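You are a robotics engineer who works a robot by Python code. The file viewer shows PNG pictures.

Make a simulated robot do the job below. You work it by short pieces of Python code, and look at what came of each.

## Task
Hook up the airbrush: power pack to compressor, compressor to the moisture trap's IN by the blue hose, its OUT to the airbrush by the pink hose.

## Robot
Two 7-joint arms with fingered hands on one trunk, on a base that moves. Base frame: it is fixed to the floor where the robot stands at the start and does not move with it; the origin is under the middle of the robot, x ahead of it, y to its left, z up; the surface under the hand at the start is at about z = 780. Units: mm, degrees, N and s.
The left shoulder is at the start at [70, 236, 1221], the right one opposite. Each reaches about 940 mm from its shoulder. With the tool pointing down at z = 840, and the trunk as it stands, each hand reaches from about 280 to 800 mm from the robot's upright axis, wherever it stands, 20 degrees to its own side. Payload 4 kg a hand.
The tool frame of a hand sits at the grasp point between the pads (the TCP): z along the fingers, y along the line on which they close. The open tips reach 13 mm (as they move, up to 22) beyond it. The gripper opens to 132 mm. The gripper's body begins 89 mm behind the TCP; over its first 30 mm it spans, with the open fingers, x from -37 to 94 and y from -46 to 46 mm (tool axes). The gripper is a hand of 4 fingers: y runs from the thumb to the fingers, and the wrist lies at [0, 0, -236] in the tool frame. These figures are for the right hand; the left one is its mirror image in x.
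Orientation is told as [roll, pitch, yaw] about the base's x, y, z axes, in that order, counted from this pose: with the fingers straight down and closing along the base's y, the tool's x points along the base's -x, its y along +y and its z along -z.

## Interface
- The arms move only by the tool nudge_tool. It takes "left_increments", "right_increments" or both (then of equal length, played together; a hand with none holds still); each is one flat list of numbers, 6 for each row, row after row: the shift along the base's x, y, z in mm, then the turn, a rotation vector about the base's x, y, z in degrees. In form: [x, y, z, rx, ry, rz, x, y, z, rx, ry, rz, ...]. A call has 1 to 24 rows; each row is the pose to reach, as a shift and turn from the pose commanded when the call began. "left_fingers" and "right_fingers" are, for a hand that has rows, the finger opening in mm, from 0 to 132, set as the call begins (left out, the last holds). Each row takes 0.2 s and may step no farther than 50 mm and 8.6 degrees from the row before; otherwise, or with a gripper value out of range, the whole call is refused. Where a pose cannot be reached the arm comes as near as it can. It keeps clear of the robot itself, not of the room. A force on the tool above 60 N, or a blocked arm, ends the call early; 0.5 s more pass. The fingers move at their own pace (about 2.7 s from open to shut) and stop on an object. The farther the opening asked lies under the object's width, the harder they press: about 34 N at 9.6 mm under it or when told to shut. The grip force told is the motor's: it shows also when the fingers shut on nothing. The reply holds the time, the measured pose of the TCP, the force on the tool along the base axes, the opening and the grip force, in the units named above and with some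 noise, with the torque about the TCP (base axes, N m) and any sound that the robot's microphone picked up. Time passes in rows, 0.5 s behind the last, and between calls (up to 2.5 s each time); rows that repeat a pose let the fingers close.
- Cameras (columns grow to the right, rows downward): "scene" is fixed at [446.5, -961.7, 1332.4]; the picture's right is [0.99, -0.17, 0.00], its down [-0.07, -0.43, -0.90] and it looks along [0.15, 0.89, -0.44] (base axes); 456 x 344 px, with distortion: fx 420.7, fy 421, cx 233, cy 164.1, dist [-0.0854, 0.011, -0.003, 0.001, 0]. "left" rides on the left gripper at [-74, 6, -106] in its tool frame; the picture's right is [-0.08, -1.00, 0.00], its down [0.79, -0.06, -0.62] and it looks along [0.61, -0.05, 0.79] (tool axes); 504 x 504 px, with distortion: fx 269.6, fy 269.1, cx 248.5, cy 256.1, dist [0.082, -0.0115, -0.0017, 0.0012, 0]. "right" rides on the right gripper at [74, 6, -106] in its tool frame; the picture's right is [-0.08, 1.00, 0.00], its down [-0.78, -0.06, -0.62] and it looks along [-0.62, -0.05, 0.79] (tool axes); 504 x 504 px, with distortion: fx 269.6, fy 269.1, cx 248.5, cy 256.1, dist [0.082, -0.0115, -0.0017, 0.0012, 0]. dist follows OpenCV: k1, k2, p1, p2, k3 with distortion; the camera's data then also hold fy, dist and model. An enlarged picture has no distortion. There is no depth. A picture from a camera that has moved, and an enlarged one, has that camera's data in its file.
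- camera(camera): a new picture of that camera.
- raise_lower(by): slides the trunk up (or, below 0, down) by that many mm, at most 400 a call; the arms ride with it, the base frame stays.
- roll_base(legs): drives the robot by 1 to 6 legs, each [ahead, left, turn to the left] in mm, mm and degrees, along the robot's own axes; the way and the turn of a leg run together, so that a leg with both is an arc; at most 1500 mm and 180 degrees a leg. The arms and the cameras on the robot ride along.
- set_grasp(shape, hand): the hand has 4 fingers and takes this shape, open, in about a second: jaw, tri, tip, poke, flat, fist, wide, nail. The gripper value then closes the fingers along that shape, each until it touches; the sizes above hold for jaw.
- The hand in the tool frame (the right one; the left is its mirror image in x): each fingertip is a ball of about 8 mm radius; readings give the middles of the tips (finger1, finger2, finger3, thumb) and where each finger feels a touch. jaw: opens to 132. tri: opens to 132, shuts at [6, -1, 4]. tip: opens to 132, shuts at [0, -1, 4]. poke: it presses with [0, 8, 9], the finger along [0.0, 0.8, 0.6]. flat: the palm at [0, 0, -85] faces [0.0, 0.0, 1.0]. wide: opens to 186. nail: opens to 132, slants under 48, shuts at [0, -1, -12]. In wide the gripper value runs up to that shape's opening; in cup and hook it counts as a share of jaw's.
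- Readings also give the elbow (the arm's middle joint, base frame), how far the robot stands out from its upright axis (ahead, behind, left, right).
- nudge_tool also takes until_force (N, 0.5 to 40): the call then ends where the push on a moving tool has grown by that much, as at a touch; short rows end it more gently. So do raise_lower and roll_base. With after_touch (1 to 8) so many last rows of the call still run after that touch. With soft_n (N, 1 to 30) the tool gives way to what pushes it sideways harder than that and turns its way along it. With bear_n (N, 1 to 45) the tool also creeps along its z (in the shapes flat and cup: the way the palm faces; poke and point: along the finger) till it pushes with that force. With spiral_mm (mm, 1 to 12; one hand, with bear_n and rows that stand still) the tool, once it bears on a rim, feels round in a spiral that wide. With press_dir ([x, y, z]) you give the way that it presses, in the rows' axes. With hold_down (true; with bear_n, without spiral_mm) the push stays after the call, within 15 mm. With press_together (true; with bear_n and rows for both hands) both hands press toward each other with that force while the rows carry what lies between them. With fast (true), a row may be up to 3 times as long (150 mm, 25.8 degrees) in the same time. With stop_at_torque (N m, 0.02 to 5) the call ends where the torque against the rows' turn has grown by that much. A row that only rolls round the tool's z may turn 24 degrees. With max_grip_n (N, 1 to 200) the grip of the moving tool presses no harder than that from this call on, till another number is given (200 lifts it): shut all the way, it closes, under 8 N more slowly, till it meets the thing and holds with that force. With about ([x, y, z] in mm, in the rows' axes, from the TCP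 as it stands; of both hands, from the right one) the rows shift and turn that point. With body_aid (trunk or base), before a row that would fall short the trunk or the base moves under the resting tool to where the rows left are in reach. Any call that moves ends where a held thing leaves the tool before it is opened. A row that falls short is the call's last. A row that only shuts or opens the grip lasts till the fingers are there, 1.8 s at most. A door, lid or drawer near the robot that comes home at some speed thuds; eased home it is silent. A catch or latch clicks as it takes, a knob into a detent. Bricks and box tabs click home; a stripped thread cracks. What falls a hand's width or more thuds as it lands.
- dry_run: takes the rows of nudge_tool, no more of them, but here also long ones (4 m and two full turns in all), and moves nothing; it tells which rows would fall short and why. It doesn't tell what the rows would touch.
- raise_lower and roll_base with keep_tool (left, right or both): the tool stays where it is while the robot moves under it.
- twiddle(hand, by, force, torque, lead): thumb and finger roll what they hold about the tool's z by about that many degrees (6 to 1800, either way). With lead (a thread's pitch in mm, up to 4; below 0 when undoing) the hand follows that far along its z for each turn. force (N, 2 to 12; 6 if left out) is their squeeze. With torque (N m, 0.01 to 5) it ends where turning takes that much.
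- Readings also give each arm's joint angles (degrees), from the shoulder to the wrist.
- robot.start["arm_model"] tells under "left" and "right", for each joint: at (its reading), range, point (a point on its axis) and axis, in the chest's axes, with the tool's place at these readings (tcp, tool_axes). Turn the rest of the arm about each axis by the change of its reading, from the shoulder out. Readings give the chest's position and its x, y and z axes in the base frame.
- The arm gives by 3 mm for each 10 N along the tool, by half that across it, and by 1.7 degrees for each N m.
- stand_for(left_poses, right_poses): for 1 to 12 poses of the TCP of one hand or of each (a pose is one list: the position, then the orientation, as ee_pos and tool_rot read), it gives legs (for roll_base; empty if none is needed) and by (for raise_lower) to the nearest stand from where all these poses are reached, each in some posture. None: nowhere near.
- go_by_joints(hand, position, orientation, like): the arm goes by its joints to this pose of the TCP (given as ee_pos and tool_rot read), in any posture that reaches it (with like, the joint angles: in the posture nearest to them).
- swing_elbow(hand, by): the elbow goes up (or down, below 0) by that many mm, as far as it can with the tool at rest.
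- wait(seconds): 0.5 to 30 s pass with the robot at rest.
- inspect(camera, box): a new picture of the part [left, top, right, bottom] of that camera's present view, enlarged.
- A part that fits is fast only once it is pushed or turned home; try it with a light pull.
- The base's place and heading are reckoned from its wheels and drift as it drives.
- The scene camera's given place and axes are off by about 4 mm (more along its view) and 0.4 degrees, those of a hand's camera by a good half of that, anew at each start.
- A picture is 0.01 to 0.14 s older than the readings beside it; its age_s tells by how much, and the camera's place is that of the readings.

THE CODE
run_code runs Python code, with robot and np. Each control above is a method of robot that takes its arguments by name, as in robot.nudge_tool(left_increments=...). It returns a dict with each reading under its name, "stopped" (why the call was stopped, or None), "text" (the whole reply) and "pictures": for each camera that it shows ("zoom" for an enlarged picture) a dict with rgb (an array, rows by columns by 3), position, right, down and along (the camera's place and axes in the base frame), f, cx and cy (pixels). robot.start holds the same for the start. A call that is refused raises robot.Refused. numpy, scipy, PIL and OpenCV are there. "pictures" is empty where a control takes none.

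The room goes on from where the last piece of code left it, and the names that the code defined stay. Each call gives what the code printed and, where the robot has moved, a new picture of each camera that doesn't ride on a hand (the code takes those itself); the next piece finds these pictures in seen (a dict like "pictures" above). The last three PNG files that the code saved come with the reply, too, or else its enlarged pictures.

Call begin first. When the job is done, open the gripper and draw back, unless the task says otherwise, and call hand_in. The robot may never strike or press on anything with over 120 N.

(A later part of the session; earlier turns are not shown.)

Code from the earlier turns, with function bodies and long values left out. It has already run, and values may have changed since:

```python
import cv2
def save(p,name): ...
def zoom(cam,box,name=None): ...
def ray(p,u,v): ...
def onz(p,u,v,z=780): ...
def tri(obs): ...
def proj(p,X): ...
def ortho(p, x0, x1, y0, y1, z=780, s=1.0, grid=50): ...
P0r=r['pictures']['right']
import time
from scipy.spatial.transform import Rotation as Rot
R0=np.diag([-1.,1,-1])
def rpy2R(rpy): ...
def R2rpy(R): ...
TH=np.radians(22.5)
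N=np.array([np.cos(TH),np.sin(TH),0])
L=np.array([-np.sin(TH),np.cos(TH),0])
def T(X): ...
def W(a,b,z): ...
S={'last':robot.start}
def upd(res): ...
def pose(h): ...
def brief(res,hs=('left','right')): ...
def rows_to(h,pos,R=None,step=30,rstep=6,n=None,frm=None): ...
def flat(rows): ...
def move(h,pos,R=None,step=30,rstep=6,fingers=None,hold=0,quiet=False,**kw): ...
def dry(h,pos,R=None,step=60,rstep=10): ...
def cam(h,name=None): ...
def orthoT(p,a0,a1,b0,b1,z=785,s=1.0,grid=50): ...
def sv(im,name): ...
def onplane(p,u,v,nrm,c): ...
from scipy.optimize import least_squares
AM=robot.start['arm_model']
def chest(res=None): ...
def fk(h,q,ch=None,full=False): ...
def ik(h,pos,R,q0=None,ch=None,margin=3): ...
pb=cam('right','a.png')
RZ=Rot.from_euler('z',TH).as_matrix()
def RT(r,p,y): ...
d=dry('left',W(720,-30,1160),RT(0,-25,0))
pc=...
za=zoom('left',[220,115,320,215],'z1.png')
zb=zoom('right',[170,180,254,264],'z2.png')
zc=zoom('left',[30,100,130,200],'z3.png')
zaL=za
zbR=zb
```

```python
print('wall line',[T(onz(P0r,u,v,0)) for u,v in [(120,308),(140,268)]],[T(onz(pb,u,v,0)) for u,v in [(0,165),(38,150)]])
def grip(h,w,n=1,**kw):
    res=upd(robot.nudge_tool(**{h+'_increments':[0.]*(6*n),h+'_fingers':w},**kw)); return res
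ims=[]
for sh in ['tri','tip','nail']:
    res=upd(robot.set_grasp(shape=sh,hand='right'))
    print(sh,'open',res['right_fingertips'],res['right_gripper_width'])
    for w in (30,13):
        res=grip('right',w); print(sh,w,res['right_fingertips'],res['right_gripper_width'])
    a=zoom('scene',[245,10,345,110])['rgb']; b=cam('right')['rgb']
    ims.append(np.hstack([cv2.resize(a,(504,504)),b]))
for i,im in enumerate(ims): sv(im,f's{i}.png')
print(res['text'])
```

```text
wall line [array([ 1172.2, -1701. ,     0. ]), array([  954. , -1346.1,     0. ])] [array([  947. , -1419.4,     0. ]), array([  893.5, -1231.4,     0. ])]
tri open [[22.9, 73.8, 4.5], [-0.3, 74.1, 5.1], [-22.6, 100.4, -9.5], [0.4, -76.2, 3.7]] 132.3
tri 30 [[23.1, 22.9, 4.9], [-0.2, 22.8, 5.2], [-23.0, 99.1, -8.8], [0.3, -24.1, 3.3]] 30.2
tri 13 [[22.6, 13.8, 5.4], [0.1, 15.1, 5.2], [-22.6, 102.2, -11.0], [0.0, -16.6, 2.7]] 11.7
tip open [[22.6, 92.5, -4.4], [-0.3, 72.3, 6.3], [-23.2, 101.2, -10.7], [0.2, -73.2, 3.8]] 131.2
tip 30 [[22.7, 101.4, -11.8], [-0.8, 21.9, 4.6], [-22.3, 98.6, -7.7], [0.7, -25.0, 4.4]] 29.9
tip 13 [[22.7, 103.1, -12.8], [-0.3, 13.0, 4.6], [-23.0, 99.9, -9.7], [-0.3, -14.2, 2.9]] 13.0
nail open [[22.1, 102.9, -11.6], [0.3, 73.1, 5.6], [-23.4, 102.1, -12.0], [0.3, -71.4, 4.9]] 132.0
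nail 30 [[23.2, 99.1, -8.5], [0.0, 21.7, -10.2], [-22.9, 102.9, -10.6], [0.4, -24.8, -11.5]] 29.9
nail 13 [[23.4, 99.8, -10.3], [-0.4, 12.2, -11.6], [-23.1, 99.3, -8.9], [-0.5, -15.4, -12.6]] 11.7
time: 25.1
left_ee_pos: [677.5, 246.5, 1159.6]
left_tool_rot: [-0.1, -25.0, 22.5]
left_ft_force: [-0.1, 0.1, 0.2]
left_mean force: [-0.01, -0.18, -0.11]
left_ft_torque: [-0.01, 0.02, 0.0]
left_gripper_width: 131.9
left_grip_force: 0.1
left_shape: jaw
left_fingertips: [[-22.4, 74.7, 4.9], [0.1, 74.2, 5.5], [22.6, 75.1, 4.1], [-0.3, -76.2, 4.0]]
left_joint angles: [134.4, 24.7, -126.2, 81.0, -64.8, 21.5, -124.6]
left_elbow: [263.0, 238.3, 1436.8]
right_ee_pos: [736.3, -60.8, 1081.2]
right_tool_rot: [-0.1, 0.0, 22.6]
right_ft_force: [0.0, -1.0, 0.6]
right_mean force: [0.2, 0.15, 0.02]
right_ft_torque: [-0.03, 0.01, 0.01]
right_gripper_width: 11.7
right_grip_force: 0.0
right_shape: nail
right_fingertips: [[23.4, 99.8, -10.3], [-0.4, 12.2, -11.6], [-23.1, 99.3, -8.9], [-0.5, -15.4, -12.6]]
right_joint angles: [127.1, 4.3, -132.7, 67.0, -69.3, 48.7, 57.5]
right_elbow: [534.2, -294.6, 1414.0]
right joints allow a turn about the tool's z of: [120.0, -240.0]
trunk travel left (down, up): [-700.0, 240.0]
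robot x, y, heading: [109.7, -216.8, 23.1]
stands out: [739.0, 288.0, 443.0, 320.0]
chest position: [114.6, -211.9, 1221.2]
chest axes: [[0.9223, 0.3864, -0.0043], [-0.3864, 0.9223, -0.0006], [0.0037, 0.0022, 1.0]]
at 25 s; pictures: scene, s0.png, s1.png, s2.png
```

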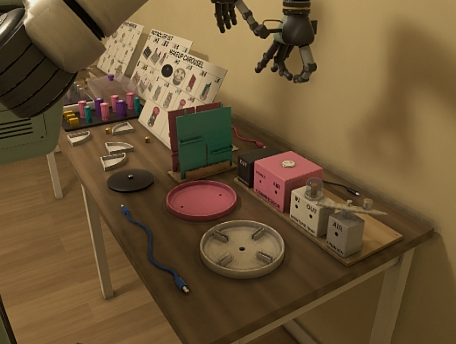

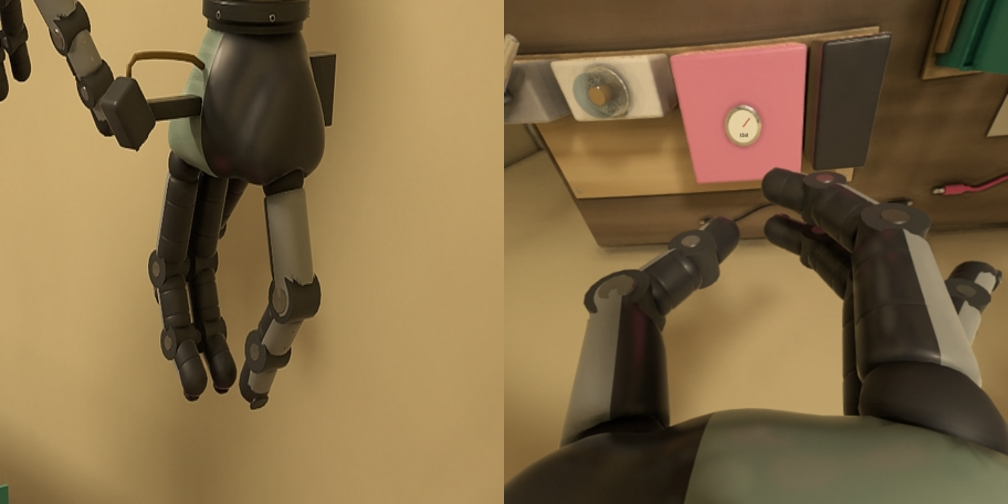

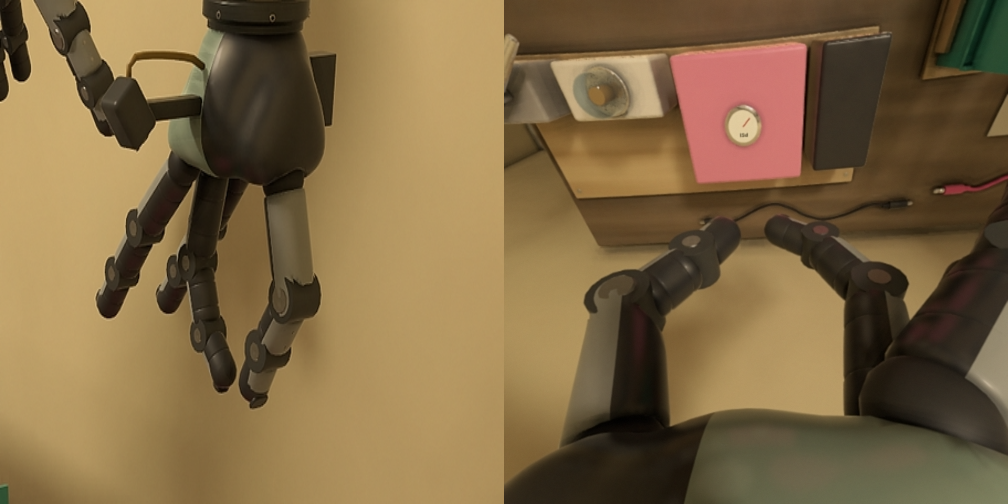

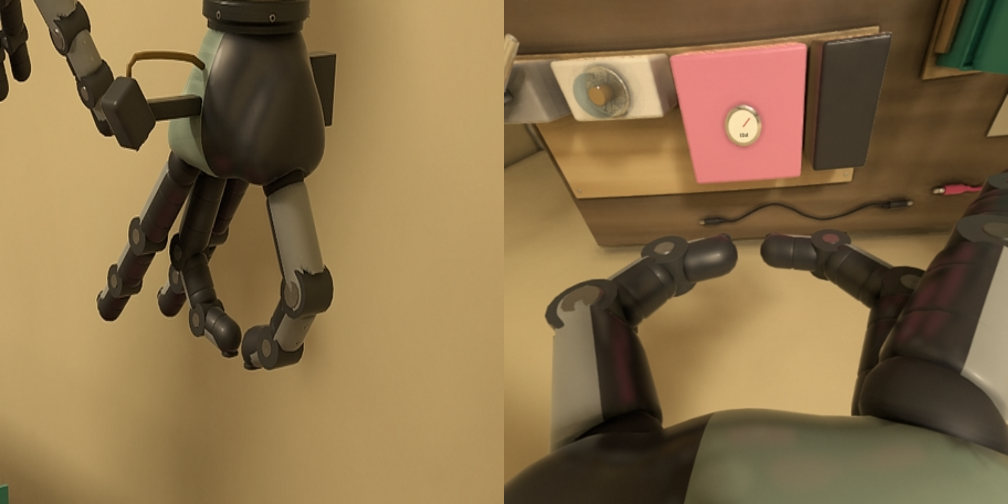

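```python
def Rplug(psi,phi=45,rho=0,side='right'):
    # plug points along heading psi (table frame); tool tilted phi toward the plug tip; fingers on 'side'; rho lifts the finger side
    yaw=180 if side=='right' else 0
    Rr=Rot.from_euler('z',yaw,degrees=True).as_matrix()@R0
    Rr=Rot.from_euler('y',-phi,degrees=True).as_matrix()@Rr
    Rr=Rot.from_euler('x',-rho if side=='right' else rho,degrees=True).as_matrix()@Rr
    return RZ@Rot.from_euler('z',psi,degrees=True).as_matrix()@Rr
print(np.round(RZ.T@Rplug(0,45,10),2))
def chat(a,b,z): return (W(a+5,b,z),RZ)
def marg(h,q):
    rg=np.array(AM[h]['range']); return np.min(np.minimum(q-rg[:,0],rg[:,1]-q))
def ikbest(h,pos,R,ch=None,n=4,seed=None):
    rg=np.array(AM[h]['range'],float); mid=rg.mean(1); half=(rg[:,1]-rg[:,0])/2
    best=None
    q00=np.array(S['last'][h+'_joint angles'] if seed is None else seed,float)
    for j7 in (-120,0,120):
        q0=q00.copy(); q0[6]=j7; q0=np.clip(q0,rg[:,0]+2,rg[:,1]-2)
        def f(q):
            p,Rq=fk(h,q,ch); return np.r_[p-pos,3*Rot.from_matrix(Rq@R.T).as_rotvec(degrees=True),1.0*((q-mid)/half)**3]
        s=least_squares(f,q0,bounds=(rg[:,0]+1,rg[:,1]-1),max_nfev=40)
        if best is None or s.cost<best[0]: best=(s.cost,s.x,np.linalg.norm(s.fun[:6]))
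    return best[1],best[2]
t0=time.time()
poses={'in1':(W(575,-240,835),Rplug(0)),'in6':(W(575,-582,835),Rplug(0)),'pkA':(W(330,-570,790),Rplug(-90,45,6)),'pkB':(W(345,-350,790),Rplug(-150,45,8))}
for a,b,zz in [(20,-240,1221),(-100,-240,1221),(-100,-240,1100),(20,-240,1100)]:
    print(a,b,zz)
    for k,(p,R) in poses.items():
        q,e=ikbest('right',p,R,chat(a,b,zz)); print('  ',k,np.round(q),round(e,1),round(marg('right',q)),T(fk('right',q,chat(a,b,zz),True)[2][3]))
print(time.time()-t0)
```

```text
[[ 0.71 -0.    0.71]
 [ 0.12 -0.98 -0.12]
 [ 0.7   0.17 -0.7 ]]
20 -240 1221
   in1 [ 41.  21. -83. 109.  40. -88. 133.] 0.2 27 [ 313.4 -570.9  969.8]
   in6 [ -6.  43.   2. 120. -46. -52. 164.] 0.2 8 [  94.8 -711.7  964.4]
   pkA [  95.    7. -146.  122.  -80.   -3.   18.] 0.0 1 [ 438.9 -503.3 1229.6]
   pkB [  94.   -1. -136.   88.  -67.   47.   45.] 0.0 11 [ 438.9 -447.7 1224.9]
-100 -240 1221
   in1 [  83.   11. -107.   85.  -54.  -48. -114.] 0.0 30 [ 314.3 -512.5 1169.7]
   in6 [ 18.  41. -15.  98. -43. -49. 160.] 0.0 12 [  85.6 -696.6  976.7]
   pkA [  98.    8. -146.  101.  -80.    2.   -5.] 0.0 1 [ 318.2 -506.  1242.2]
   pkB [  89.  -12. -146.   53.  -83.   59.   14.] 12.3 1 [ 307.4 -388.  1190. ]
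-100 -240 1100
   in1 [ 39.   6. -46.  99.   9. -90. 128.] 0.1 25 [ 206.8 -492.1  843.6]
   in6 [ 106.   63. -118.  108.  -40.  -27. -144.] 0.0 28 [ 152.6 -771.6 1136.8]
   pkA [ 117.    8. -146.  115.  -79.   13.   -5.] 0.0 1 [ 290.3 -508.7 1237.6]
   pkB [ 107.  -10. -146.   69.  -83.   68.   16.] 9.8 1 [ 302.2 -395.4 1175.9]
20 -240 1100
   in1 [ 118.   -1. -123.  117.  -68.  -29.  -63.] 0.0 16 [ 406.  -444.5 1247.4]
   in6 [  77.   80.  -83.  130.  -52.  -37. -144.] 0.0 14 [ 178.4 -813.2 1084.3]
   pkA [ 120.    5. -145.  138.  -72.   12.   19.] 0.0 2 [ 404.  -486.3 1254.6]
   pkB [ 112.    2. -134.  101.  -65.   57.   50.] 0.0 13 [ 421.1 -463.7 1213.3]
3.743217945098877
at 25 s; pictures: none, as the robot has not moved
```

```python
upd(robot.set_grasp(shape='tip',hand='right'))
def dryseq(h,wps,shift=np.zeros(3)):
    p0,Rc=pose(h); rows=[]
    for p,R in wps:
        rows.append(np.r_[np.array(p)-shift-p0,Rot.from_matrix(R@Rc.T).as_rotvec(degrees=True)])
    res=robot.dry_run(**{h+'_increments':flat(rows)}); 
    txt='\n'.join(x for x in res['text'].split('\n') if 'fingertips at the last' not in x); print(txt); return 'every row' in txt
views=[(W(520,-300,950),RT(0,-15,0)),(W(520,-500,950),RT(0,-15,0))]
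dryseq('right',[(W(520,-330,1000),RT(0,-10,0))]+views)
```

```text
every row is in reach
at 26 s; pictures: scene
```

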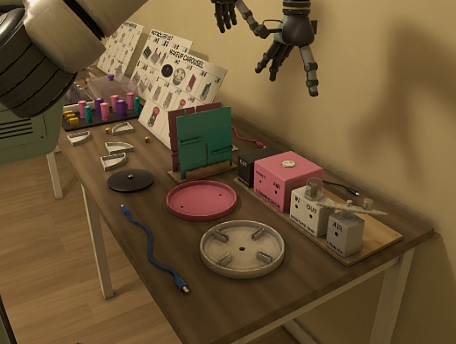

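```python
move('right',W(520,-340,1020),RT(0,-10,0))
move('right',W(500,-320,940),RT(0,-15,0),hold=2)
v1=cam('right','a.png')
SOCK={'pOUT':W(591,-240,835.5),'POWER':W(591,-317,835.5),'AIR':W(591,-381,835.5),'IN':W(591,-457,835.5),'OUT':W(591,-504,835.5),'AIRb':W(591,-582,835.5)}
def zoomat(camn,p,X,half=42,name=None):
    u,v=proj(p,X)[0]
    H,Wd=p['rgb'].shape[:2]
    hw=half*Wd/H
    u=np.clip(u,hw,Wd-hw); v=np.clip(v,half,H-half)
    return zoom(camn,[int(round(u-hw)),int(round(v-half)),int(round(u+hw)),int(round(v+half))],name)
def sockshots(camn,p):
    out={}
    for k,X in SOCK.items():
        u,v=proj(p,X)[0]
        if 10<u<494 and 10<v<494: out[k]=zoomat(camn,p,X)
    return out
OBS=[]
OBS.append(('right',pose('right'),sockshots('right',v1)))
move('right',W(500,-500,960),RT(0,-15,0),hold=2)
v2=cam('right','b.png')
OBS.append(('right',pose('right'),sockshots('right',v2)))
print([list(o[2]) for o in OBS])
```

```text
right T [ 523.3 -342.3 1020.7] rot [0.0, -9.9, 22.6] F [-0.3 -0.2 -0.4] M [0.0, 0.02, 0.0] w 131.6 g 0.1
  > right joints allow a turn about the tool's z of: [80.0, -270.0]
right T [ 501.5 -321.7  941.9] rot [0.3, -15.1, 22.6] F [ 0.5 -0.6  0.1] M [-0.01, 0.01, 0.0] w 131.6 g 0.0
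  > left_mean force: [0.08, 0.12, 0.17]
  > right_mean force: [-0.2, 0.11, 0.05]
  > right joints allow a turn about the tool's z of: [70.0, -280.0]
right T [ 497.2 -497.4  957.4] rot [-0.1, -14.7, 22.4] F [ 0.3 -0.1  0.1] M [-0.01, -0.01, 0.0] w 131.6 g 0.0
  > left_mean force: [-0.08, -0.16, -0.09]
  > right_mean force: [-0.17, -0.46, 0.08]
  > right joints allow a turn about the tool's z of: [100.0, -240.0]
[['pOUT', 'POWER', 'AIR', 'IN', 'OUT'], ['POWER', 'AIR', 'IN', 'OUT', 'AIRb']]
at 32 s; pictures: scene, a.png, b.png
```

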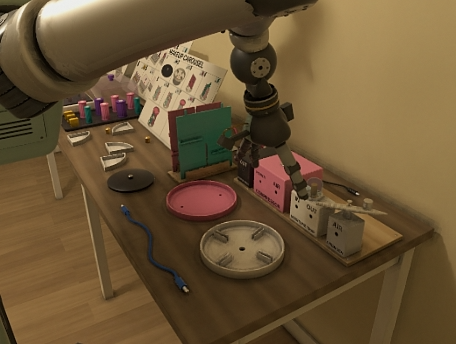

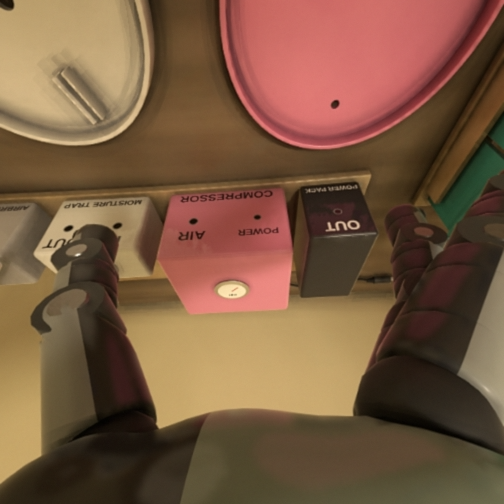

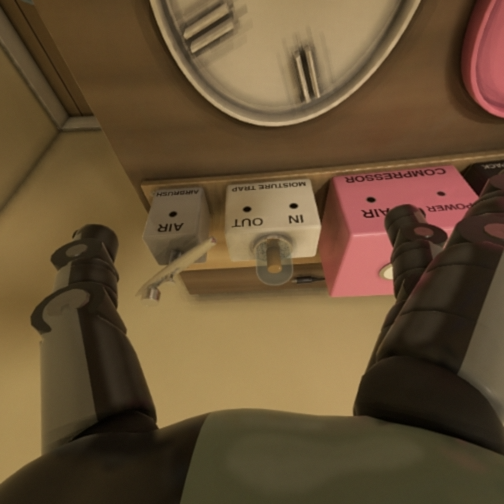

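```python
zw=zoom('right',[20,80,140,200],'z1.png')
print('wall foot',[T(onz(v2,u,v,0)) for u,v in [(65,118),(95,118),(65,130),(95,130)]])
tiles=[]
for o in OBS:
    tiles.append(np.hstack([cv2.resize(zz['rgb'],(252,252),interpolation=cv2.INTER_AREA) for zz in o[2].values()]))
sv(np.vstack(tiles),'t.png')
print('comp top FR',T(tri([(v1,161,260),(v2,331,229)])[0]),tri([(v1,161,260),(v2,331,229)])[1])
print('comp top BR',T(tri([(v1,186,312),(v2,330,296)])[0]))
print('face pts',[T(onplane(v1,u,v,N,591)) for u,v in [(161,260),(291,251),(312,234),(377,233)]],[T(onplane(v2,u,v,N,591)) for u,v in [(226,232),(319,228),(146,238),(197,235)]])
r_=upd(robot.wait(seconds=1));brief(r_)
```

```text
wall foot [array([  861.8, -1183.5,     0. ]), array([  867.5, -1077.3,     0. ]), array([  903.8, -1211.3,     0. ]), array([  909.9, -1101.6,     0. ])]
comp top FR [ 618.3 -418.9  853.2] [5.77, 5.77]
comp top BR [ 707.2 -412.   876.8]
face pts [array([ 591. , -403.7,  881.2]), array([ 591. , -288.7,  880.3]), array([ 591. , -267.7,  862.4]), array([ 591. , -212.6,  866.6])] [array([ 591. , -525.7,  864.3]), array([ 591. , -438. ,  867.7]), array([ 591. , -603.5,  865.3]), array([ 591. , -553.8,  865.7])]
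left T [ 720.2  -34.4 1160.5] rot [0.0, -24.9, 22.6] F [ 1.   0.1 -0.3] M [0.0, 0.01, 0.0] w 131.9 g 0.1
right T [ 497.1 -497.7  957.4] rot [-0.1, -14.9, 22.2] F [ 0.3 -0.2 -0.1] M [0.01, 0.01, 0.02] w 131.6 g 0.0
  > left_mean force: [0.23, -0.08, -0.07]
  > right_mean force: [-0.05, -0.15, -0.06]
at 33 s; pictures: scene, z1.png, t.png
```

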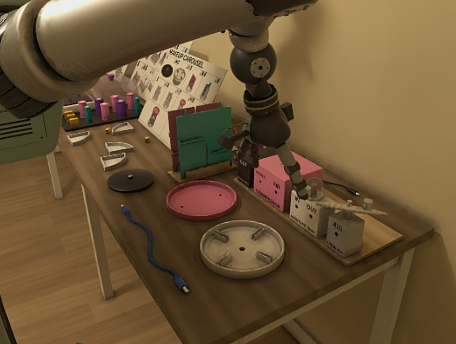

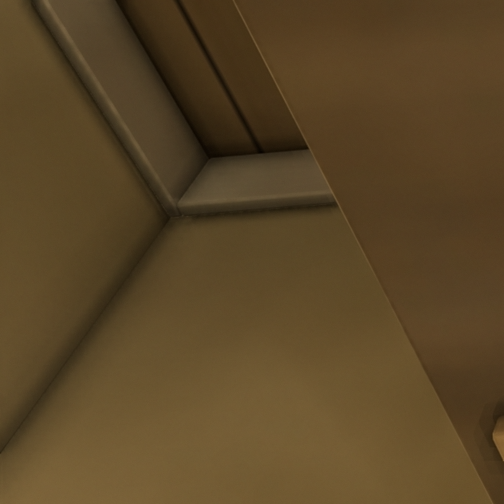

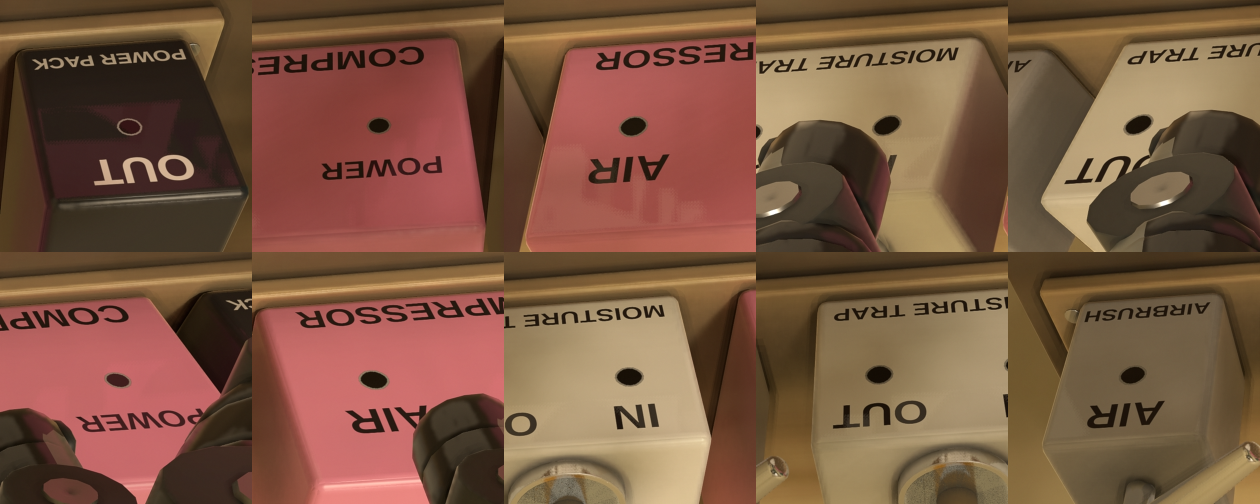

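```python
def hole(zp,u,v,r=34):
    g=zp['rgb'].astype(float).sum(2); g=cv2.GaussianBlur(g,(0,0),1.2)
    u=int(u);v=int(v); sub=g[v-r:v+r+1,u-r:u+r+1]
    c=np.median(sub[r-4:r+5,r-4:r+5]); bg=np.median(np.r_[sub[0],sub[-1],sub[:,0],sub[:,-1]])
    thr=c+max(0.45*(bg-c),28)
    n,lab=cv2.connectedComponents((sub<thr).astype(np.uint8),connectivity=4)
    m=lab==lab[r,r]; ys,xs=np.nonzero(m)
    return xs.mean()+u-r,ys.mean()+v-r,np.ptp(xs)+1,np.ptp(ys)+1
guess=[[(129,127),(378,126),(633,126),(887,125),(1138,124)],[(118,381),(374,380),(629,376),(879,374),(1133,375)]]
HOBS={k:[] for k in SOCK}
for j,o in enumerate(OBS):
    for i,(k,zp) in enumerate(o[2].items()):
        u,v=guess[j][i]; u=(u-252*i)*2; v=(v-252*j)*2
        hh=hole(zp,u,v); 
        print(k,(u,v),np.round(hh,1),T(onplane(zp,hh[0],hh[1],N,591)))
        HOBS[k].append((zp,hh[0],hh[1],o[1]))
for k,ob in HOBS.items():
    if len(ob)>1:
        X,e=tri([x[:3] for x in ob]); print(k,T(X),e)
```

```text
pOUT (258, 254) [258.7 253.5  39.   25. ] [ 591.  -239.5  836.2]
POWER (252, 252) [253.4 250.8  40.   29. ] [ 591.  -316.3  836. ]
AIR (258, 252) [258.3 252.7  50.   36. ] [ 591.  -379.4  835.8]
IN (262, 250) [261.4 250.7  52.   38. ] [ 591.  -454.4  835.5]
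OUT (260, 248) [260.4 249.2  52.   38. ] [ 591.  -501.9  835.3]
POWER (236, 258) [235.2 256.2  45.   27. ] [ 591.  -320.3  835.9]
AIR (244, 256) [243.5 255.5  52.   34. ] [ 591.  -383.   835.5]
IN (250, 248) [250.1 249.3  51.   34. ] [ 591.  -457.6  835.1]
OUT (246, 244) [245.8 245.1  50.   35. ] [ 591.  -505.   834.8]
AIRb (250, 246) [249.1 246.   48.   33. ] [ 591.  -581.9  834.3]
POWER [ 595.5 -316.3  831.3] [0.12, 0.12]
AIR [ 595.  -380.8  831.5] [0.18, 0.18]
IN [ 594.5 -457.   831.7] [0.24, 0.24]
OUT [ 594.1 -505.1  831.8] [0.27, 0.27]
at 33 s; pictures: none, as the robot has not moved
```

```python
seq=[(W(430,-500,980),RT(0,0,0)),(W(350,-560,900),Rplug(-135,20,0)),(W(330,-570,790),Rplug(-90,45,6)),(W(330,-570,900),Rplug(-90,45,6)),(W(480,-350,900),Rplug(0,45)),(W(580,-240,832),Rplug(0,45)),
     (W(480,-350,900),Rplug(0,45)),(W(400,-350,900),Rplug(-75,45)),(W(345,-350,850),Rplug(-150,45,8)),(W(345,-350,790),Rplug(-150,45,8)),(W(400,-350,900),Rplug(-75,45)),(W(580,-317,832),Rplug(0,45)),(W(580,-582,832),Rplug(0,45))]
for sh in [(0,0,0),(-100,0,0),(-100,0,-100),(0,0,-100),(-100,100,0)]:
    print(sh); dryseq('right',seq,W(*sh))
```

```text
(0, 0, 0)
right hand would fall short: row 5, 6, 8, 9, 10, 11, 12, 13 (row 5: joint 4, 5 at its end (1 is at the shoulder); short by 59.0 mm and 63.0 degrees; another posture of the arm reaches the last pose; with body_aid the robot looks for a place from which the rows are in reach)
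(-100, 0, 0)
right hand would fall short: row 5, 8, 9, 10, 11, 12, 13 (row 5: joint 5, 7 at its end (1 is at the shoulder); short by 41.0 mm and 42.0 degrees; another posture of the arm reaches the last pose; with body_aid the robot looks for a place from which the rows are in reach)
(-100, 0, -100)
right hand would fall short: row 5, 6, 7, 8, 9, 10, 11, 12 (row 5: joint 7 at its end (1 is at the shoulder); short by 63.0 mm and 67.0 degrees; another posture of the arm reaches the last pose; with body_aid the robot looks for a place from which the rows are in reach)
(0, 0, -100)
right hand would fall short: row 4, 5, 6, 7, 8, 12, 13 (row 4: joint 4, 5 at its end (1 is at the shoulder); short by 11.0 mm and 0.0 degrees; another posture of the arm reaches the last pose; with body_aid the robot looks for a place from which the rows are in reach)
(-100, 100, 0)
right hand would fall short: row 4, 5, 8, 9, 10, 11, 12 (row 4: joint 3, 5 at its end (1 is at the shoulder); short by 75.0 mm and 1.0 degrees; another posture of the arm reaches the last pose; with body_aid the robot looks for a place from which the rows are in reach)
at 33 s; pictures: scene
```

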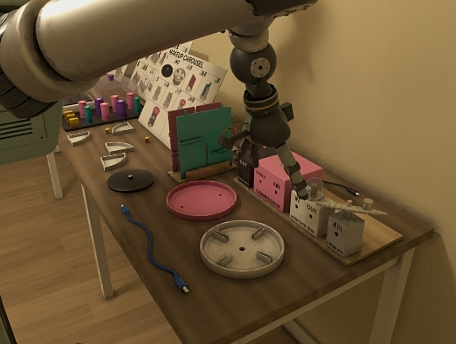

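```python
def dryseq(h,wps,shift=np.zeros(3),pr=True):
    p0,Rc=pose(h); rows=[]; prev=np.zeros(3)
    for p,R in wps:
        rv=Rot.from_matrix(R@Rc.T).as_rotvec(degrees=True); n=np.linalg.norm(rv)
        if n>1e-6:
            alt=rv/n*(n-360)
            if np.linalg.norm(alt-prev)<np.linalg.norm(rv-prev): rv=alt
        prev=rv
        rows.append(np.r_[np.array(p)-shift-p0,rv])
    res=robot.dry_run(**{h+'_increments':flat(rows)}); 
    txt='\n'.join(x for x in res['text'].split('\n') if 'fingertips at the last' not in x)
    if pr: print(txt)
    return 'every row' in txt
seq=[(W(430,-500,980),RT(0,0,0)),(W(350,-560,900),Rplug(-135,20,0)),(W(330,-570,790),Rplug(-90,45,6)),(W(380,-560,900),Rplug(-90,45,6)),(W(450,-500,900),Rplug(-60,45)),(W(480,-430,900),Rplug(-30,45)),(W(480,-350,900),Rplug(0,45)),(W(580,-240,832),Rplug(0,45)),
     (W(480,-350,900),Rplug(0,45)),(W(480,-400,900),Rplug(-37,45)),(W(400,-400,900),Rplug(-75,45)),(W(370,-350,900),Rplug(-110,45)),(W(345,-350,850),Rplug(-150,45,8)),(W(345,-350,790),Rplug(-150,45,8)),(W(370,-350,900),Rplug(-110,45)),(W(400,-400,900),Rplug(-75,45)),(W(480,-400,900),Rplug(-37,45)),(W(580,-317,832),Rplug(0,45)),(W(580,-582,832),Rplug(0,45))]
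for sh in [(0,0,0),(-100,0,0),(-100,0,100),(0,0,100),(-100,-100,0),(-100,-100,100)]:
    print(sh); dryseq('right',seq,W(*sh))
```

```text
(0, 0, 0)
every row is in reach
(-100, 0, 0)
right hand would fall short: row 12, 14, 15 (row 12: the arm would meet the robot's body; short by 4.0 mm and 3.0 degrees; another posture of the arm reaches the last pose; with body_aid the robot looks for a place from which the rows are in reach)
(-100, 0, 100)
right hand would fall short: row 12, 13, 14, 15 (row 12: joint 2, 3, 5 at its end (1 is at the shoulder); short by 5.0 mm and 4.0 degrees; another posture of the arm reaches the last pose; with body_aid the robot looks for a place from which the rows are in reach)
(0, 0, 100)
every row is in reach
(-100, -100, 0)
right hand would fall short: row 11, 12, 13, 14, 15, 16, 17 (row 11: the arm would meet the robot's body; short by 36.0 mm and 18.0 degrees; another posture of the arm reaches the last pose; with body_aid the robot looks for a place from which the rows are in reach)
(-100, -100, 100)
right hand would fall short: row 11, 12, 13, 14, 15, 16, 17 (row 11: joint 2, 5 at its end (1 is at the shoulder); short by 33.0 mm and 16.0 degrees; another posture of the arm reaches the last pose; with body_aid the robot looks for a place from which the rows are in reach)
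at 33 s; pictures: scene
```

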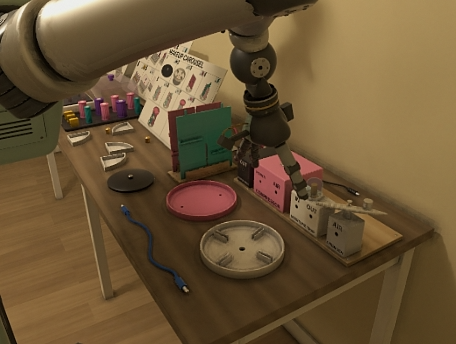

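```python
RL=Rplug(90,0,-5,'left'); print(np.round(RZ.T@RL,2))
seq=[(W(720,-100,1100),RT(0,-10,45)),(W(790,-116,1000),RL),(W(813,-116,900),RL),(W(813,-116,790),RL),(W(794,-41,790),RL),(W(780,-116,1000),RL),(W(700,-200,1150),RL),(W(400,-350,1150),RL),(W(335,-260,795),RL)]
for sh in [(0,0,0),(0,0,-100),(60,0,0),(60,0,-100),(100,0,0),(100,0,-50)]:
    print(sh); dryseq('left',seq,W(*sh))
```

```text
[[-0.   -1.    0.09]
 [-1.    0.   -0.  ]
 [ 0.   -0.09 -1.  ]]
(0, 0, 0)
left hand would fall short: row 2, 3, 4, 5, 6, 7 (row 2: joint 3 at its end (1 is at the shoulder); short by 73.0 mm and 27.0 degrees; another posture of the arm reaches the last pose; with body_aid the robot looks for a place from which the rows are in reach)
(0, 0, -100)
left hand would fall short: row 1, 2, 3, 4, 5, 6, 7, 8 (row 1: joint 3, 5 at its end (1 is at the shoulder); short by 13.0 mm and 8.0 degrees; another posture of the arm reaches the last pose; with body_aid the robot looks for a place from which the rows are in reach)
(60, 0, 0)
every row is in reach
(60, 0, -100)
left hand would fall short: row 7 (row 7: joint 3 at its end (1 is at the shoulder); short by 21.0 mm and 0.0 degrees; another posture of the arm reaches the last pose; with body_aid the robot looks for a place from which the rows are in reach)
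(100, 0, 0)
every row is in reach
(100, 0, -50)
left hand would fall short: row 9 (row 9: the arm would meet the robot's body; short by 17.0 mm and 0.0 degrees; the last pose is in reach with the trunk moved by 50.0 mm; with body_aid the robot looks for a place from which the rows are in reach)
at 33 s; pictures: scene
```

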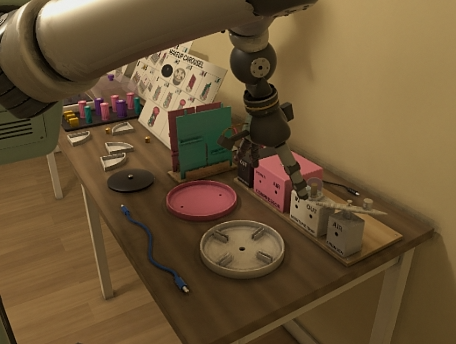

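```python
seqR=[(W(430,-500,980),RT(0,0,0)),(W(350,-560,900),Rplug(-135,20,0)),(W(330,-570,790),Rplug(-90,45,6)),(W(380,-560,900),Rplug(-90,45,6)),(W(450,-500,900),Rplug(-60,45)),(W(480,-430,900),Rplug(-30,45)),(W(480,-350,900),Rplug(0,45)),(W(580,-240,832),Rplug(0,45)),
     (W(480,-350,900),Rplug(0,45)),(W(480,-400,900),Rplug(-37,45)),(W(400,-400,900),Rplug(-75,45)),(W(370,-350,900),Rplug(-110,45)),(W(345,-350,850),Rplug(-150,45,8)),(W(345,-350,790),Rplug(-150,45,8)),(W(370,-350,900),Rplug(-110,45)),(W(400,-400,900),Rplug(-75,45)),(W(480,-400,900),Rplug(-37,45)),(W(580,-317,832),Rplug(0,45)),(W(580,-582,832),Rplug(0,45))]
for sh in [(60,0,0),(60,0,50),(80,0,0)]:
    print(sh); dryseq('right',seqR,W(*sh))
print(S['last']['text'])
```

```text
(60, 0, 0)
right hand would fall short: row 6, 7, 9, 10 (row 6: joint 4, 5 at its end (1 is at the shoulder); short by 8.0 mm and 4.0 degrees; another posture of the arm reaches the last pose; with body_aid the robot looks for a place from which the rows are in reach)
(60, 0, 50)
right hand would fall short: row 7, 8, 9, 10, 11, 12, 13, 14, 15, 16, 17, 18 (row 7: the arm would meet the robot's body; short by 57.0 mm and 24.0 degrees; another posture of the arm reaches the last pose; with body_aid the robot looks for a place from which the rows are in reach)
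(80, 0, 0)
right hand would fall short: row 1, 2, 3, 6, 7, 8, 9, 10 (row 1: joint 4, 5 at its end (1 is at the shoulder); short by 28.0 mm and 3.0 degrees; another posture of the arm reaches the last pose; with body_aid the robot looks for a place from which the rows are in reach)
time: 32.7
left_ee_pos: [678.6, 243.8, 1160.5]
left_tool_rot: [0.0, -24.9, 22.6]
left_ft_force: [0.9, 0.5, -0.3]
left_mean force: [0.23, -0.08, -0.07]
left_ft_torque: [0.0, 0.01, 0.0]
left_gripper_width: 131.9
left_grip_force: 0.1
left_shape: jaw
left_fingertips: [[-22.4, 74.7, 4.9], [0.1, 74.2, 5.5], [22.6, 75.1, 4.1], [-0.3, -76.2, 4.0]]
left_joint angles: [134.4, 24.6, -126.2, 80.7, -64.7, 21.6, -124.7]
left_elbow: [265.6, 237.6, 1435.4]
right_ee_pos: [649.7, -269.6, 957.4]
right_tool_rot: [-0.1, -14.9, 22.2]
right_ft_force: [0.4, -0.1, -0.1]
right_mean force: [-0.05, -0.15, -0.06]
right_ft_torque: [0.01, 0.01, 0.02]
right_gripper_width: 131.6
right_grip_force: 0.0
right_shape: tip
right_fingertips: [[23.2, 100.8, -11.5], [0.0, 74.6, 5.1], [-23.1, 103.4, -13.0], [-0.4, -76.5, 2.7]]
right_joint angles: [125.7, 53.2, -125.3, 130.1, -68.3, -2.2, 73.2]
right_elbow: [548.2, -568.3, 1338.2]
trunk travel left (down, up): [-700.0, 240.0]
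robot x, y, heading: [109.7, -216.8, 23.1]
stands out: [739.0, 288.0, 441.0, 577.0]
chest position: [115.2, -214.0, 1219.6]
chest axes: [[0.9223, 0.3864, -0.0036], [-0.3864, 0.9223, 0.0005], [0.0035, 0.0009, 1.0]]
at 33 s; pictures: scene
```

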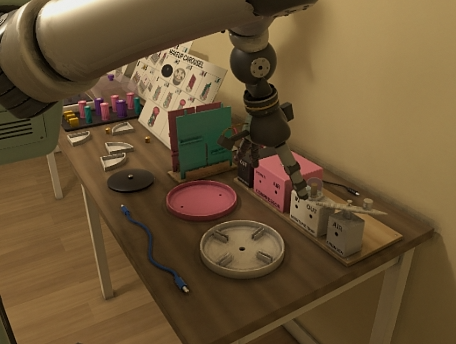

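```python
ok=dryseq('right',[(W(480,-520,1050),RT(0,-5,0)),(W(480,-680,1080),RT(0,0,0))])
if ok:
    move('right',W(480,-520,1050),RT(0,-5,0),quiet=True); move('right',W(480,-680,1080),RT(0,0,0))
    move('left',W(660,-100,1160),RT(0,-15,10))
    upd(robot.set_grasp(shape='tip',hand='left'))
    res=upd(robot.roll_base(legs=[[70,0,0]])); brief(res); print(res['robot x, y, heading'])
```

```text
right hand would fall short: row 2 (row 2: joint 3, 5 at its end (1 is at the shoulder); short by 16.0 mm and 1.0 degrees; another posture of the arm reaches the last pose; with body_aid the robot looks for a place from which the rows are in reach)
at 33 s; pictures: scene
```

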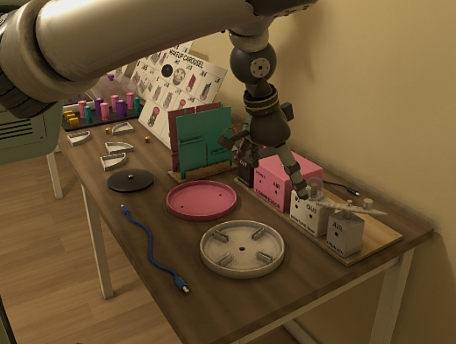

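```python
def go(h,wps,**kw):
    if not dryseq(h,wps,pr=False):
        dryseq(h,wps); raise RuntimeError('not in reach')
    for i,(p,R) in enumerate(wps):
        res=move(h,p,R,quiet=(i<len(wps)-1),**kw)
        if res['stopped']: raise RuntimeError('stopped '+str(res['stopped']))
    return res
go('right',[(W(480,-520,1030),RT(-5,-10,0)),(W(480,-680,1040),RT(-20,-10,0))])
go('left',[(W(660,-100,1160),RT(0,-15,10))])
upd(robot.set_grasp(shape='tip',hand='left'))
res=upd(robot.roll_base(legs=[[70,0,0]])); brief(res); print(res['robot x, y, heading'])
```

```text
right T [ 479.9 -679.7 1040.2] rot [-20.0, -9.8, 22.3] F [ 0.4 -0.6 -0.2] M [0.0, -0.02, -0.03] w 131.6 g 0.0
  > right joints allow a turn about the tool's z of: [110.0, -220.0]
left T [ 660.4  -99.  1159.5] rot [0.1, -15.1, 32.3] F [-0.7  0.4  0.4] M [-0.03, 0.01, 0.0] w 131.9 g 0.0
  > left joints allow a turn about the tool's z of: [70.0, -280.0]
left T [ 729.6  -96.  1158. ] rot [0.1, -15.1, 32.3] F [-0.4  0.4 -0.5] M [-0.02, -0.02, 0.01] w 132.0 g 0.1
right T [ 550.7 -679.  1040.3] rot [-20.0, -9.8, 22.6] F [ 0.  -0.7 -0.4] M [0.02, 0.02, -0.03] w 131.6 g 0.1
[174.5, -191.0, 22.7]
at 40 s; pictures: scene
```

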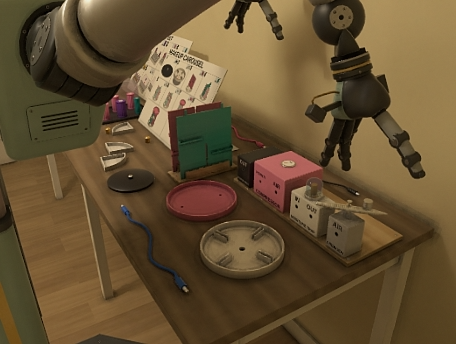

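```python
grip('left',28)
RL=Rplug(90,0,-5,'left')
go('left',[(W(730,-116,1100),RT(0,-10,50)),(W(770,-116,1020),RL),(W(790,-116,930),RL)])
r_=upd(robot.wait(seconds=0.5)); print(r_['left_joint angles'],T(r_['left_elbow']))
p1=cam('left','a.png')
sv(orthoT(p1,700,900,-250,0,z=785,s=3,grid=10),'o.png')
zoom('scene',[170,20,310,160],'z.png');
```

```text
left T [ 787.9 -115.   931.6] rot [-5.2, 0.0, 112.6] F [-0.3  1.4 -1. ] M [0.0, 0.03, -0.01] w 28.2 g 0.1
  > left joints allow a turn about the tool's z of: [150.0, -220.0]
[105.8, 7.1, -124.8, 55.7, -67.0, 27.1, -39.2] [ 500.3   14.7 1298.8]
at 49 s; pictures: scene, a.png, o.png, z.png
```

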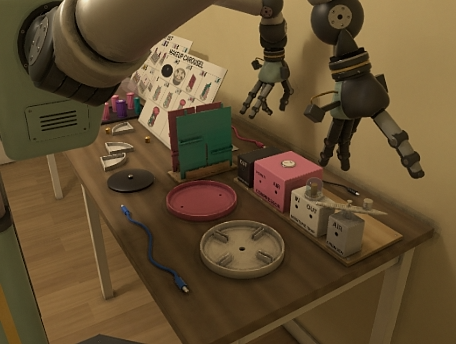

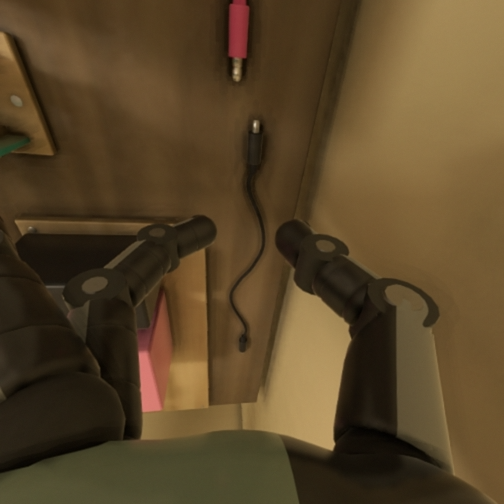

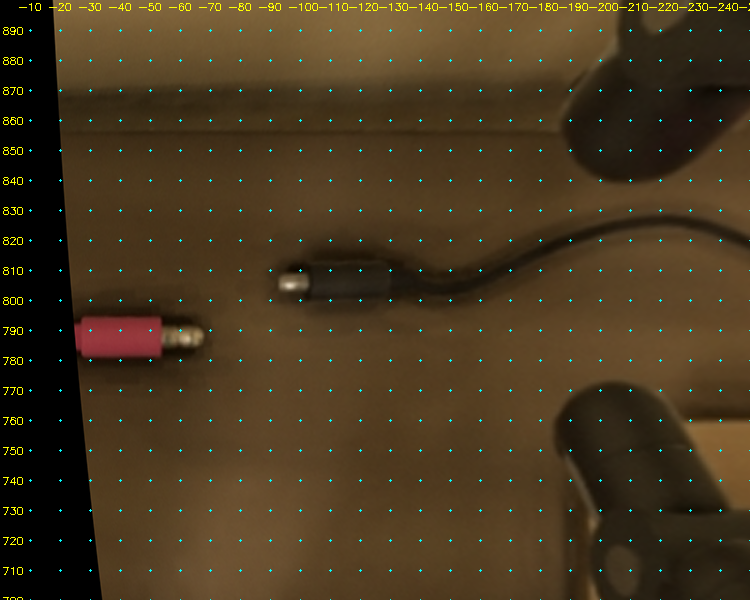

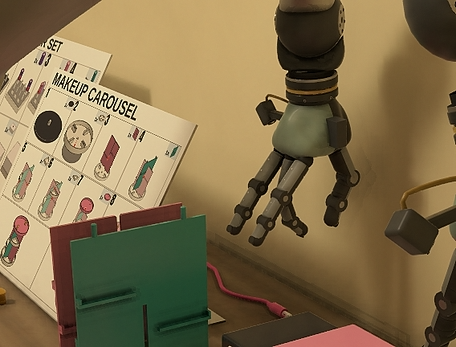

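```python
def intool(h,p,u,v,axis=0,val=0,ps=None):
    P,R=ps or pose(h); o,d=ray(p,u,v); o=R.T@(o-P); d=R.T@d; return np.round(o+d*(val-o[axis])/d[axis],1)
for u,v in [(440,315),(349,250),(292,238),(202,231),(62,296)]:
    print(u,v,intool('left',p1,u,v),intool('left',p1,u,v,0,-9))
zw=zoom('left',[215,370,299,454],'z1.png')
zp=zoom('left',[214,100,298,184],'z2.png')
```

```text
440 315 [  0.  -69.9 -39.4] [ -9.  -60.7 -47.5]
349 250 [  0.  -48.3  -1.9] [ -9.  -41.7 -14.6]
292 238 [  0.  -21.9   5.4] [ -9.  -18.6  -8.2]
202 231 [ 0.  22.8  6.4] [-9.  20.7 -7.3]
62 296 [  0.   63.6 -39.9] [ -9.   56.5 -48. ]
at 49 s; pictures: z1.png, z2.png
```

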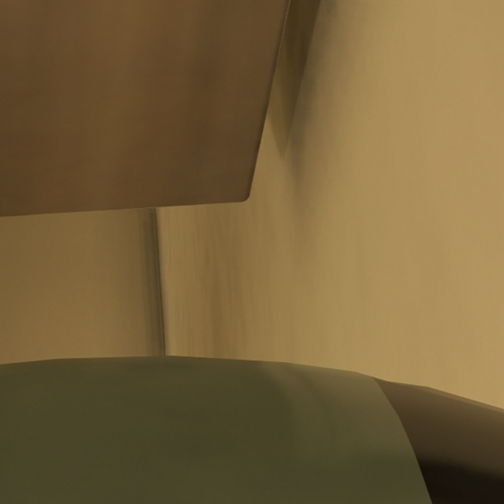

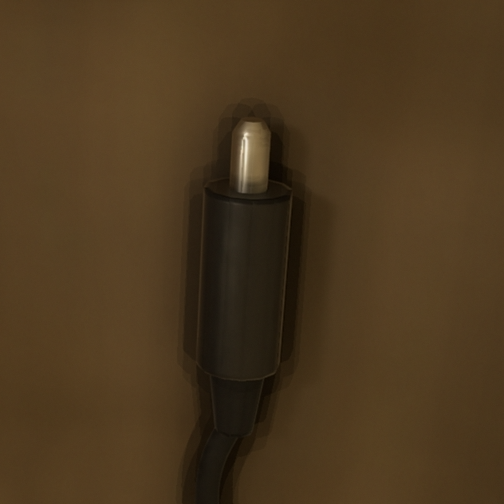

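```python
print('corner',[T(onplane(zw,u,v,L,-1200)) for u,v in [(158,215),(164,350)]], 'table corner',T(onz(zw,247,200,778)))
print([T(onz(zp,u,v,785)) for u,v in [(251,124),(248,192),(238,368),(202,290),(286,290)]])
grip('left',23)
RL=Rplug(90,0,-3,'left')
go('left',[(W(802,-116,860),RL)],step=15,until_force=5)
go('left',[(W(805,-116,815),RL)],step=10,until_force=5)
r_=upd(robot.wait(seconds=0.5)); brief(r_,['left']);print(r_['left_fingertips'])
p2=cam('left','a.png')
zp2=zoom('left',[190,150,320,280],'z2.png')
zoom('scene',[200,60,320,180],'z.png');
```

```text
corner [array([  880.4, -1200. ,   539.3]), array([  878.6, -1200. ,   621.9])] table corner [ 859.8 -635.7  778. ]
[array([805.9, -93.5, 785. ]), array([ 806.4, -102.5,  785. ]), array([ 807.3, -128.2,  785. ]), array([ 800.7, -116.7,  785. ]), array([ 813.5, -116.1,  785. ])]
left T [ 804.7 -114.9  860. ] rot [-3.3, 0.1, 112.6] F [ 0.5 -0.6  0. ] M [0.01, 0.0, 0.0] w 21.6 g 0.0
  > left joints allow a turn about the tool's z of: [140.0, -240.0]
left T [ 804.7 -117.3  815.3] rot [-3.1, 0.0, 112.6] F [ 0.   0.6 -0.3] M [0.01, 0.04, 0.0] w 21.6 g 0.1
  > left joints allow a turn about the tool's z of: [140.0, -230.0]
left T [ 804.7 -117.3  815.5] rot [-3.1, 0.0, 112.6] F [ 0.1 -0.6  0.1] M [0.0, 0.0, 0.0] w 21.6 g 0.1
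  > left_mean force: [-0.15, -0.13, -0.28]
  > right_mean force: [0.05, 0.1, 0.19]
[[-23.2, 101.6, -10.8], [0.3, 20.7, 4.4], [22.9, 102.0, -10.6], [-0.1, -20.9, 3.7]]
at 56 s; pictures: scene, a.png, z2.png, z.png
```

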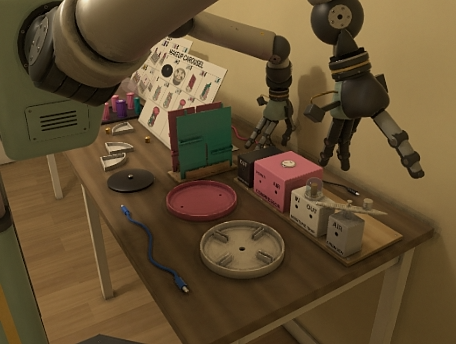

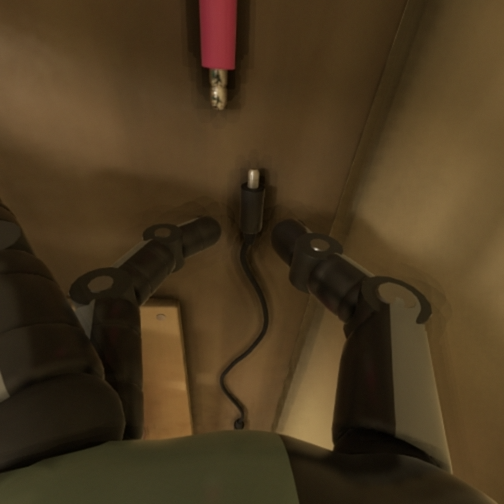

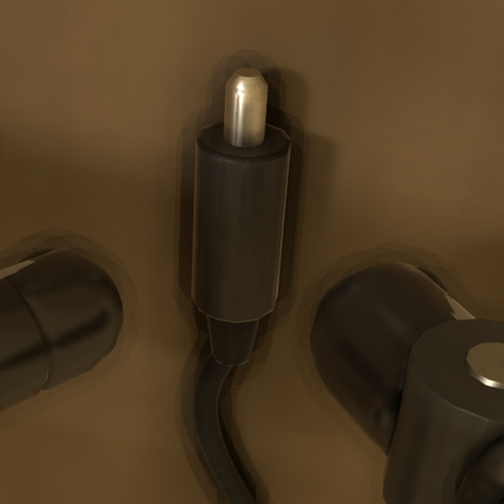

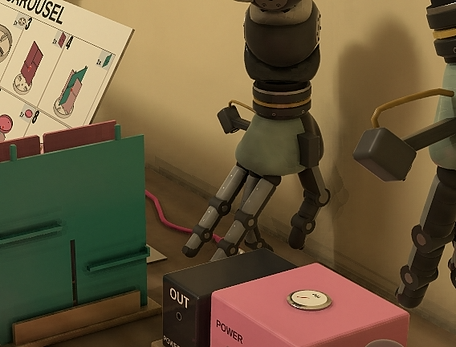

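```python
print(T(tri([(zp,251,124),(zp2,247,74)])[0]),T(tri([(zp,248,192),(zp2,244,142)])[0]))
print([T(onz(zp2,u,v,785)) for u,v in [(247,74),(244,142),(235,300),(194,225),(285,225)]])
print(intool('left',zp2,122,305),intool('left',zp2,311,328))
res=move('left',W(806,-116,800),RL,step=10,until_force=4)
res=move('left',W(806,-116,782),RL,step=2,until_force=2.5)
print(res['text'])
```

```text
[807.6 -94.4 781.5] [ 807.7 -102.8  784.9]
[array([808.5, -93.4, 785. ]), array([ 808.9, -103. ,  785. ]), array([ 809.8, -128.8,  785. ]), array([ 802.8, -116.2,  785. ]), array([ 816.1, -115.5,  785. ])]
[ 0.  12.3  9.3] [  0.  -12.3   6.8]
left T [ 805.8 -114.7  801. ] rot [-2.8, 0.0, 112.5] F [ 0.8 -0.2  0.3] M [-0.01, 0.03, -0.01] w 21.6 g 0.1
  > left joints allow a turn about the tool's z of: [140.0, -220.0]
STOPPED: stopped in row 4 (left hand): the force on the tool changed by as much as was asked; the commanded pose now lies on the row's line, as far along as the tool got
left T [ 806.7 -114.7  795.6] rot [-2.8, 0.0, 112.5] F [0.6 0.1 1. ] M [0.0, 0.03, 0.0] w 21.6 g 0.0
  > left_touch: [-, [1.0, 17.7, 14.9], -, -]
  > left joints allow a turn about the tool's z of: [140.0, -220.0]
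  > stopped in row 4 (left hand): the force on the tool changed by as much as was asked; the commanded pose now lies on the row's line, as far along as the tool got
time: 58.8
left_ee_pos: [789.2, 202.7, 795.6]
left_tool_rot: [-2.8, 0.0, 112.5]
left_ft_force: [0.5, 0.3, 1.0]
left_ft_torque: [0.0, 0.03, 0.0]
left_gripper_width: 21.6
left_grip_force: 0.0
left_shape: tip
left_fingertips: [[-23.2, 101.6, -10.8], [-0.1, 19.2, 5.0], [22.9, 102.0, -10.6], [-0.1, -20.9, 3.7]]
left_touch: [-, [1.0, 17.7, 14.9], -, -]
left_joint angles: [87.8, -4.9, -137.7, 28.7, -57.5, 36.7, -43.4]
left_elbow: [485.0, 142.4, 1182.4]
right_ee_pos: [769.5, -417.4, 1040.2]
right_tool_rot: [-20.0, -9.8, 22.6]
right_ft_force: [0.1, 0.2, 0.6]
right_ft_torque: [-0.02, -0.02, -0.04]
right_gripper_width: 131.6
right_grip_force: 0.0
right_shape: tip
right_fingertips: [[23.2, 100.8, -11.5], [0.0, 74.6, 5.1], [-23.1, 103.4, -13.0], [-0.4, -76.5, 2.7]]
right_joint angles: [151.3, 55.8, -146.0, 123.1, -84.1, 4.9, 54.3]
right_elbow: [554.8, -586.6, 1394.5]
left joints allow a turn about the tool's z of: [140.0, -220.0]
trunk travel left (down, up): [-700.0, 240.0]
robot x, y, heading: [174.3, -191.1, 22.7]
stands out: [779.0, 288.0, 298.0, 599.0]
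chest position: [181.3, -187.2, 1220.7]
chest axes: [[0.9221, 0.3869, -0.0037], [-0.3869, 0.9221, 0.0014], [0.004, 0.0002, 1.0]]
stopped in row 4 (left hand): the force on the tool changed by as much as was asked; the commanded pose now lies on the row's line, as far along as the tool got
at 59 s; pictures: scene
```

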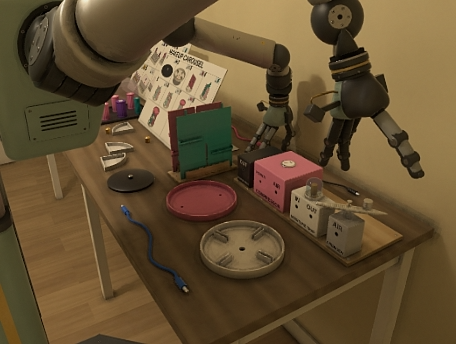

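```python
def touch(res,h):
    print([ln for ln in res['text'].split('\n') if ln.startswith(h+'_touch') or ln.startswith(h+'_fingertips')])
RL=Rplug(90,0,1,'left')
res=move('left',W(808,-115.5,800),RL,step=3,rstep=2,until_force=5)
res=move('left',W(808,-115.5,790),RL,step=1.5,until_force=3); touch(res,'left')
res=grip('left',0,n=8,max_grip_n=8,bear_n=3); brief(res,['left']); touch(res,'left')
zp3=zoom('left',[190,170,320,300],'z2.png')
```

```text
left T [ 804.3 -118.4  796.8] rot [-0.8, 0.2, 112.4] F [-0.5 -0.5  0.3] M [0.02, 0.02, 0.01] w 21.5 g 0.0
  > left hand out of reach, approached as far as the arm can: row 2 (row 2: joint 3 at its end (1 is at the shoulder); short by 4.0 mm and 2.0 degrees)
  > left joints allow a turn about the tool's z of: [130.0, -220.0]
left T [ 803.6 -117.2  796.8] rot [-0.2, 0.4, 112.4] F [ 1.1 -0.   0. ] M [0.01, 0.0, 0.01] w 21.5 g 0.1
  > left hand out of reach, approached as far as the arm can: row 3 (row 3: joint 3 at its end (1 is at the shoulder); short by 3.0 mm and 0.0 degrees)
  > left joints allow a turn about the tool's z of: [130.0, -220.0]
['left_fingertips: [[-23.2, 101.6, -10.8], [-0.1, 19.2, 5.0], [22.9, 102.0, -10.6], [-0.1, -20.9, 3.7]]']
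left T [ 802.5 -119.2  795.7] rot [-0.3, 0.4, 112.4] F [-0.7 -0.1  2.4] M [-0.01, 0.0, -0.01] w 7.9 g 7.9
  > left_mean force: [-0.07, 0.39, 2.95]
  > left_touch: [-, [-0.1, 6.4, 5.5], -, [0.6, -5.9, 5.4]]
  > right_mean force: [-0.05, -0.17, -0.37]
  > left joints allow a turn about the tool's z of: [130.0, -210.0]
['left_fingertips: [[-22.8, 77.9, 3.4], [-0.4, 12.1, 4.8], [22.9, 77.5, 4.0], [-1.1, -12.7, 3.3]]', 'left_touch: [-, [-0.1, 6.4, 5.5], -, [0.6, -5.9, 5.4]]']
at 64 s; pictures: scene, z2.png
```

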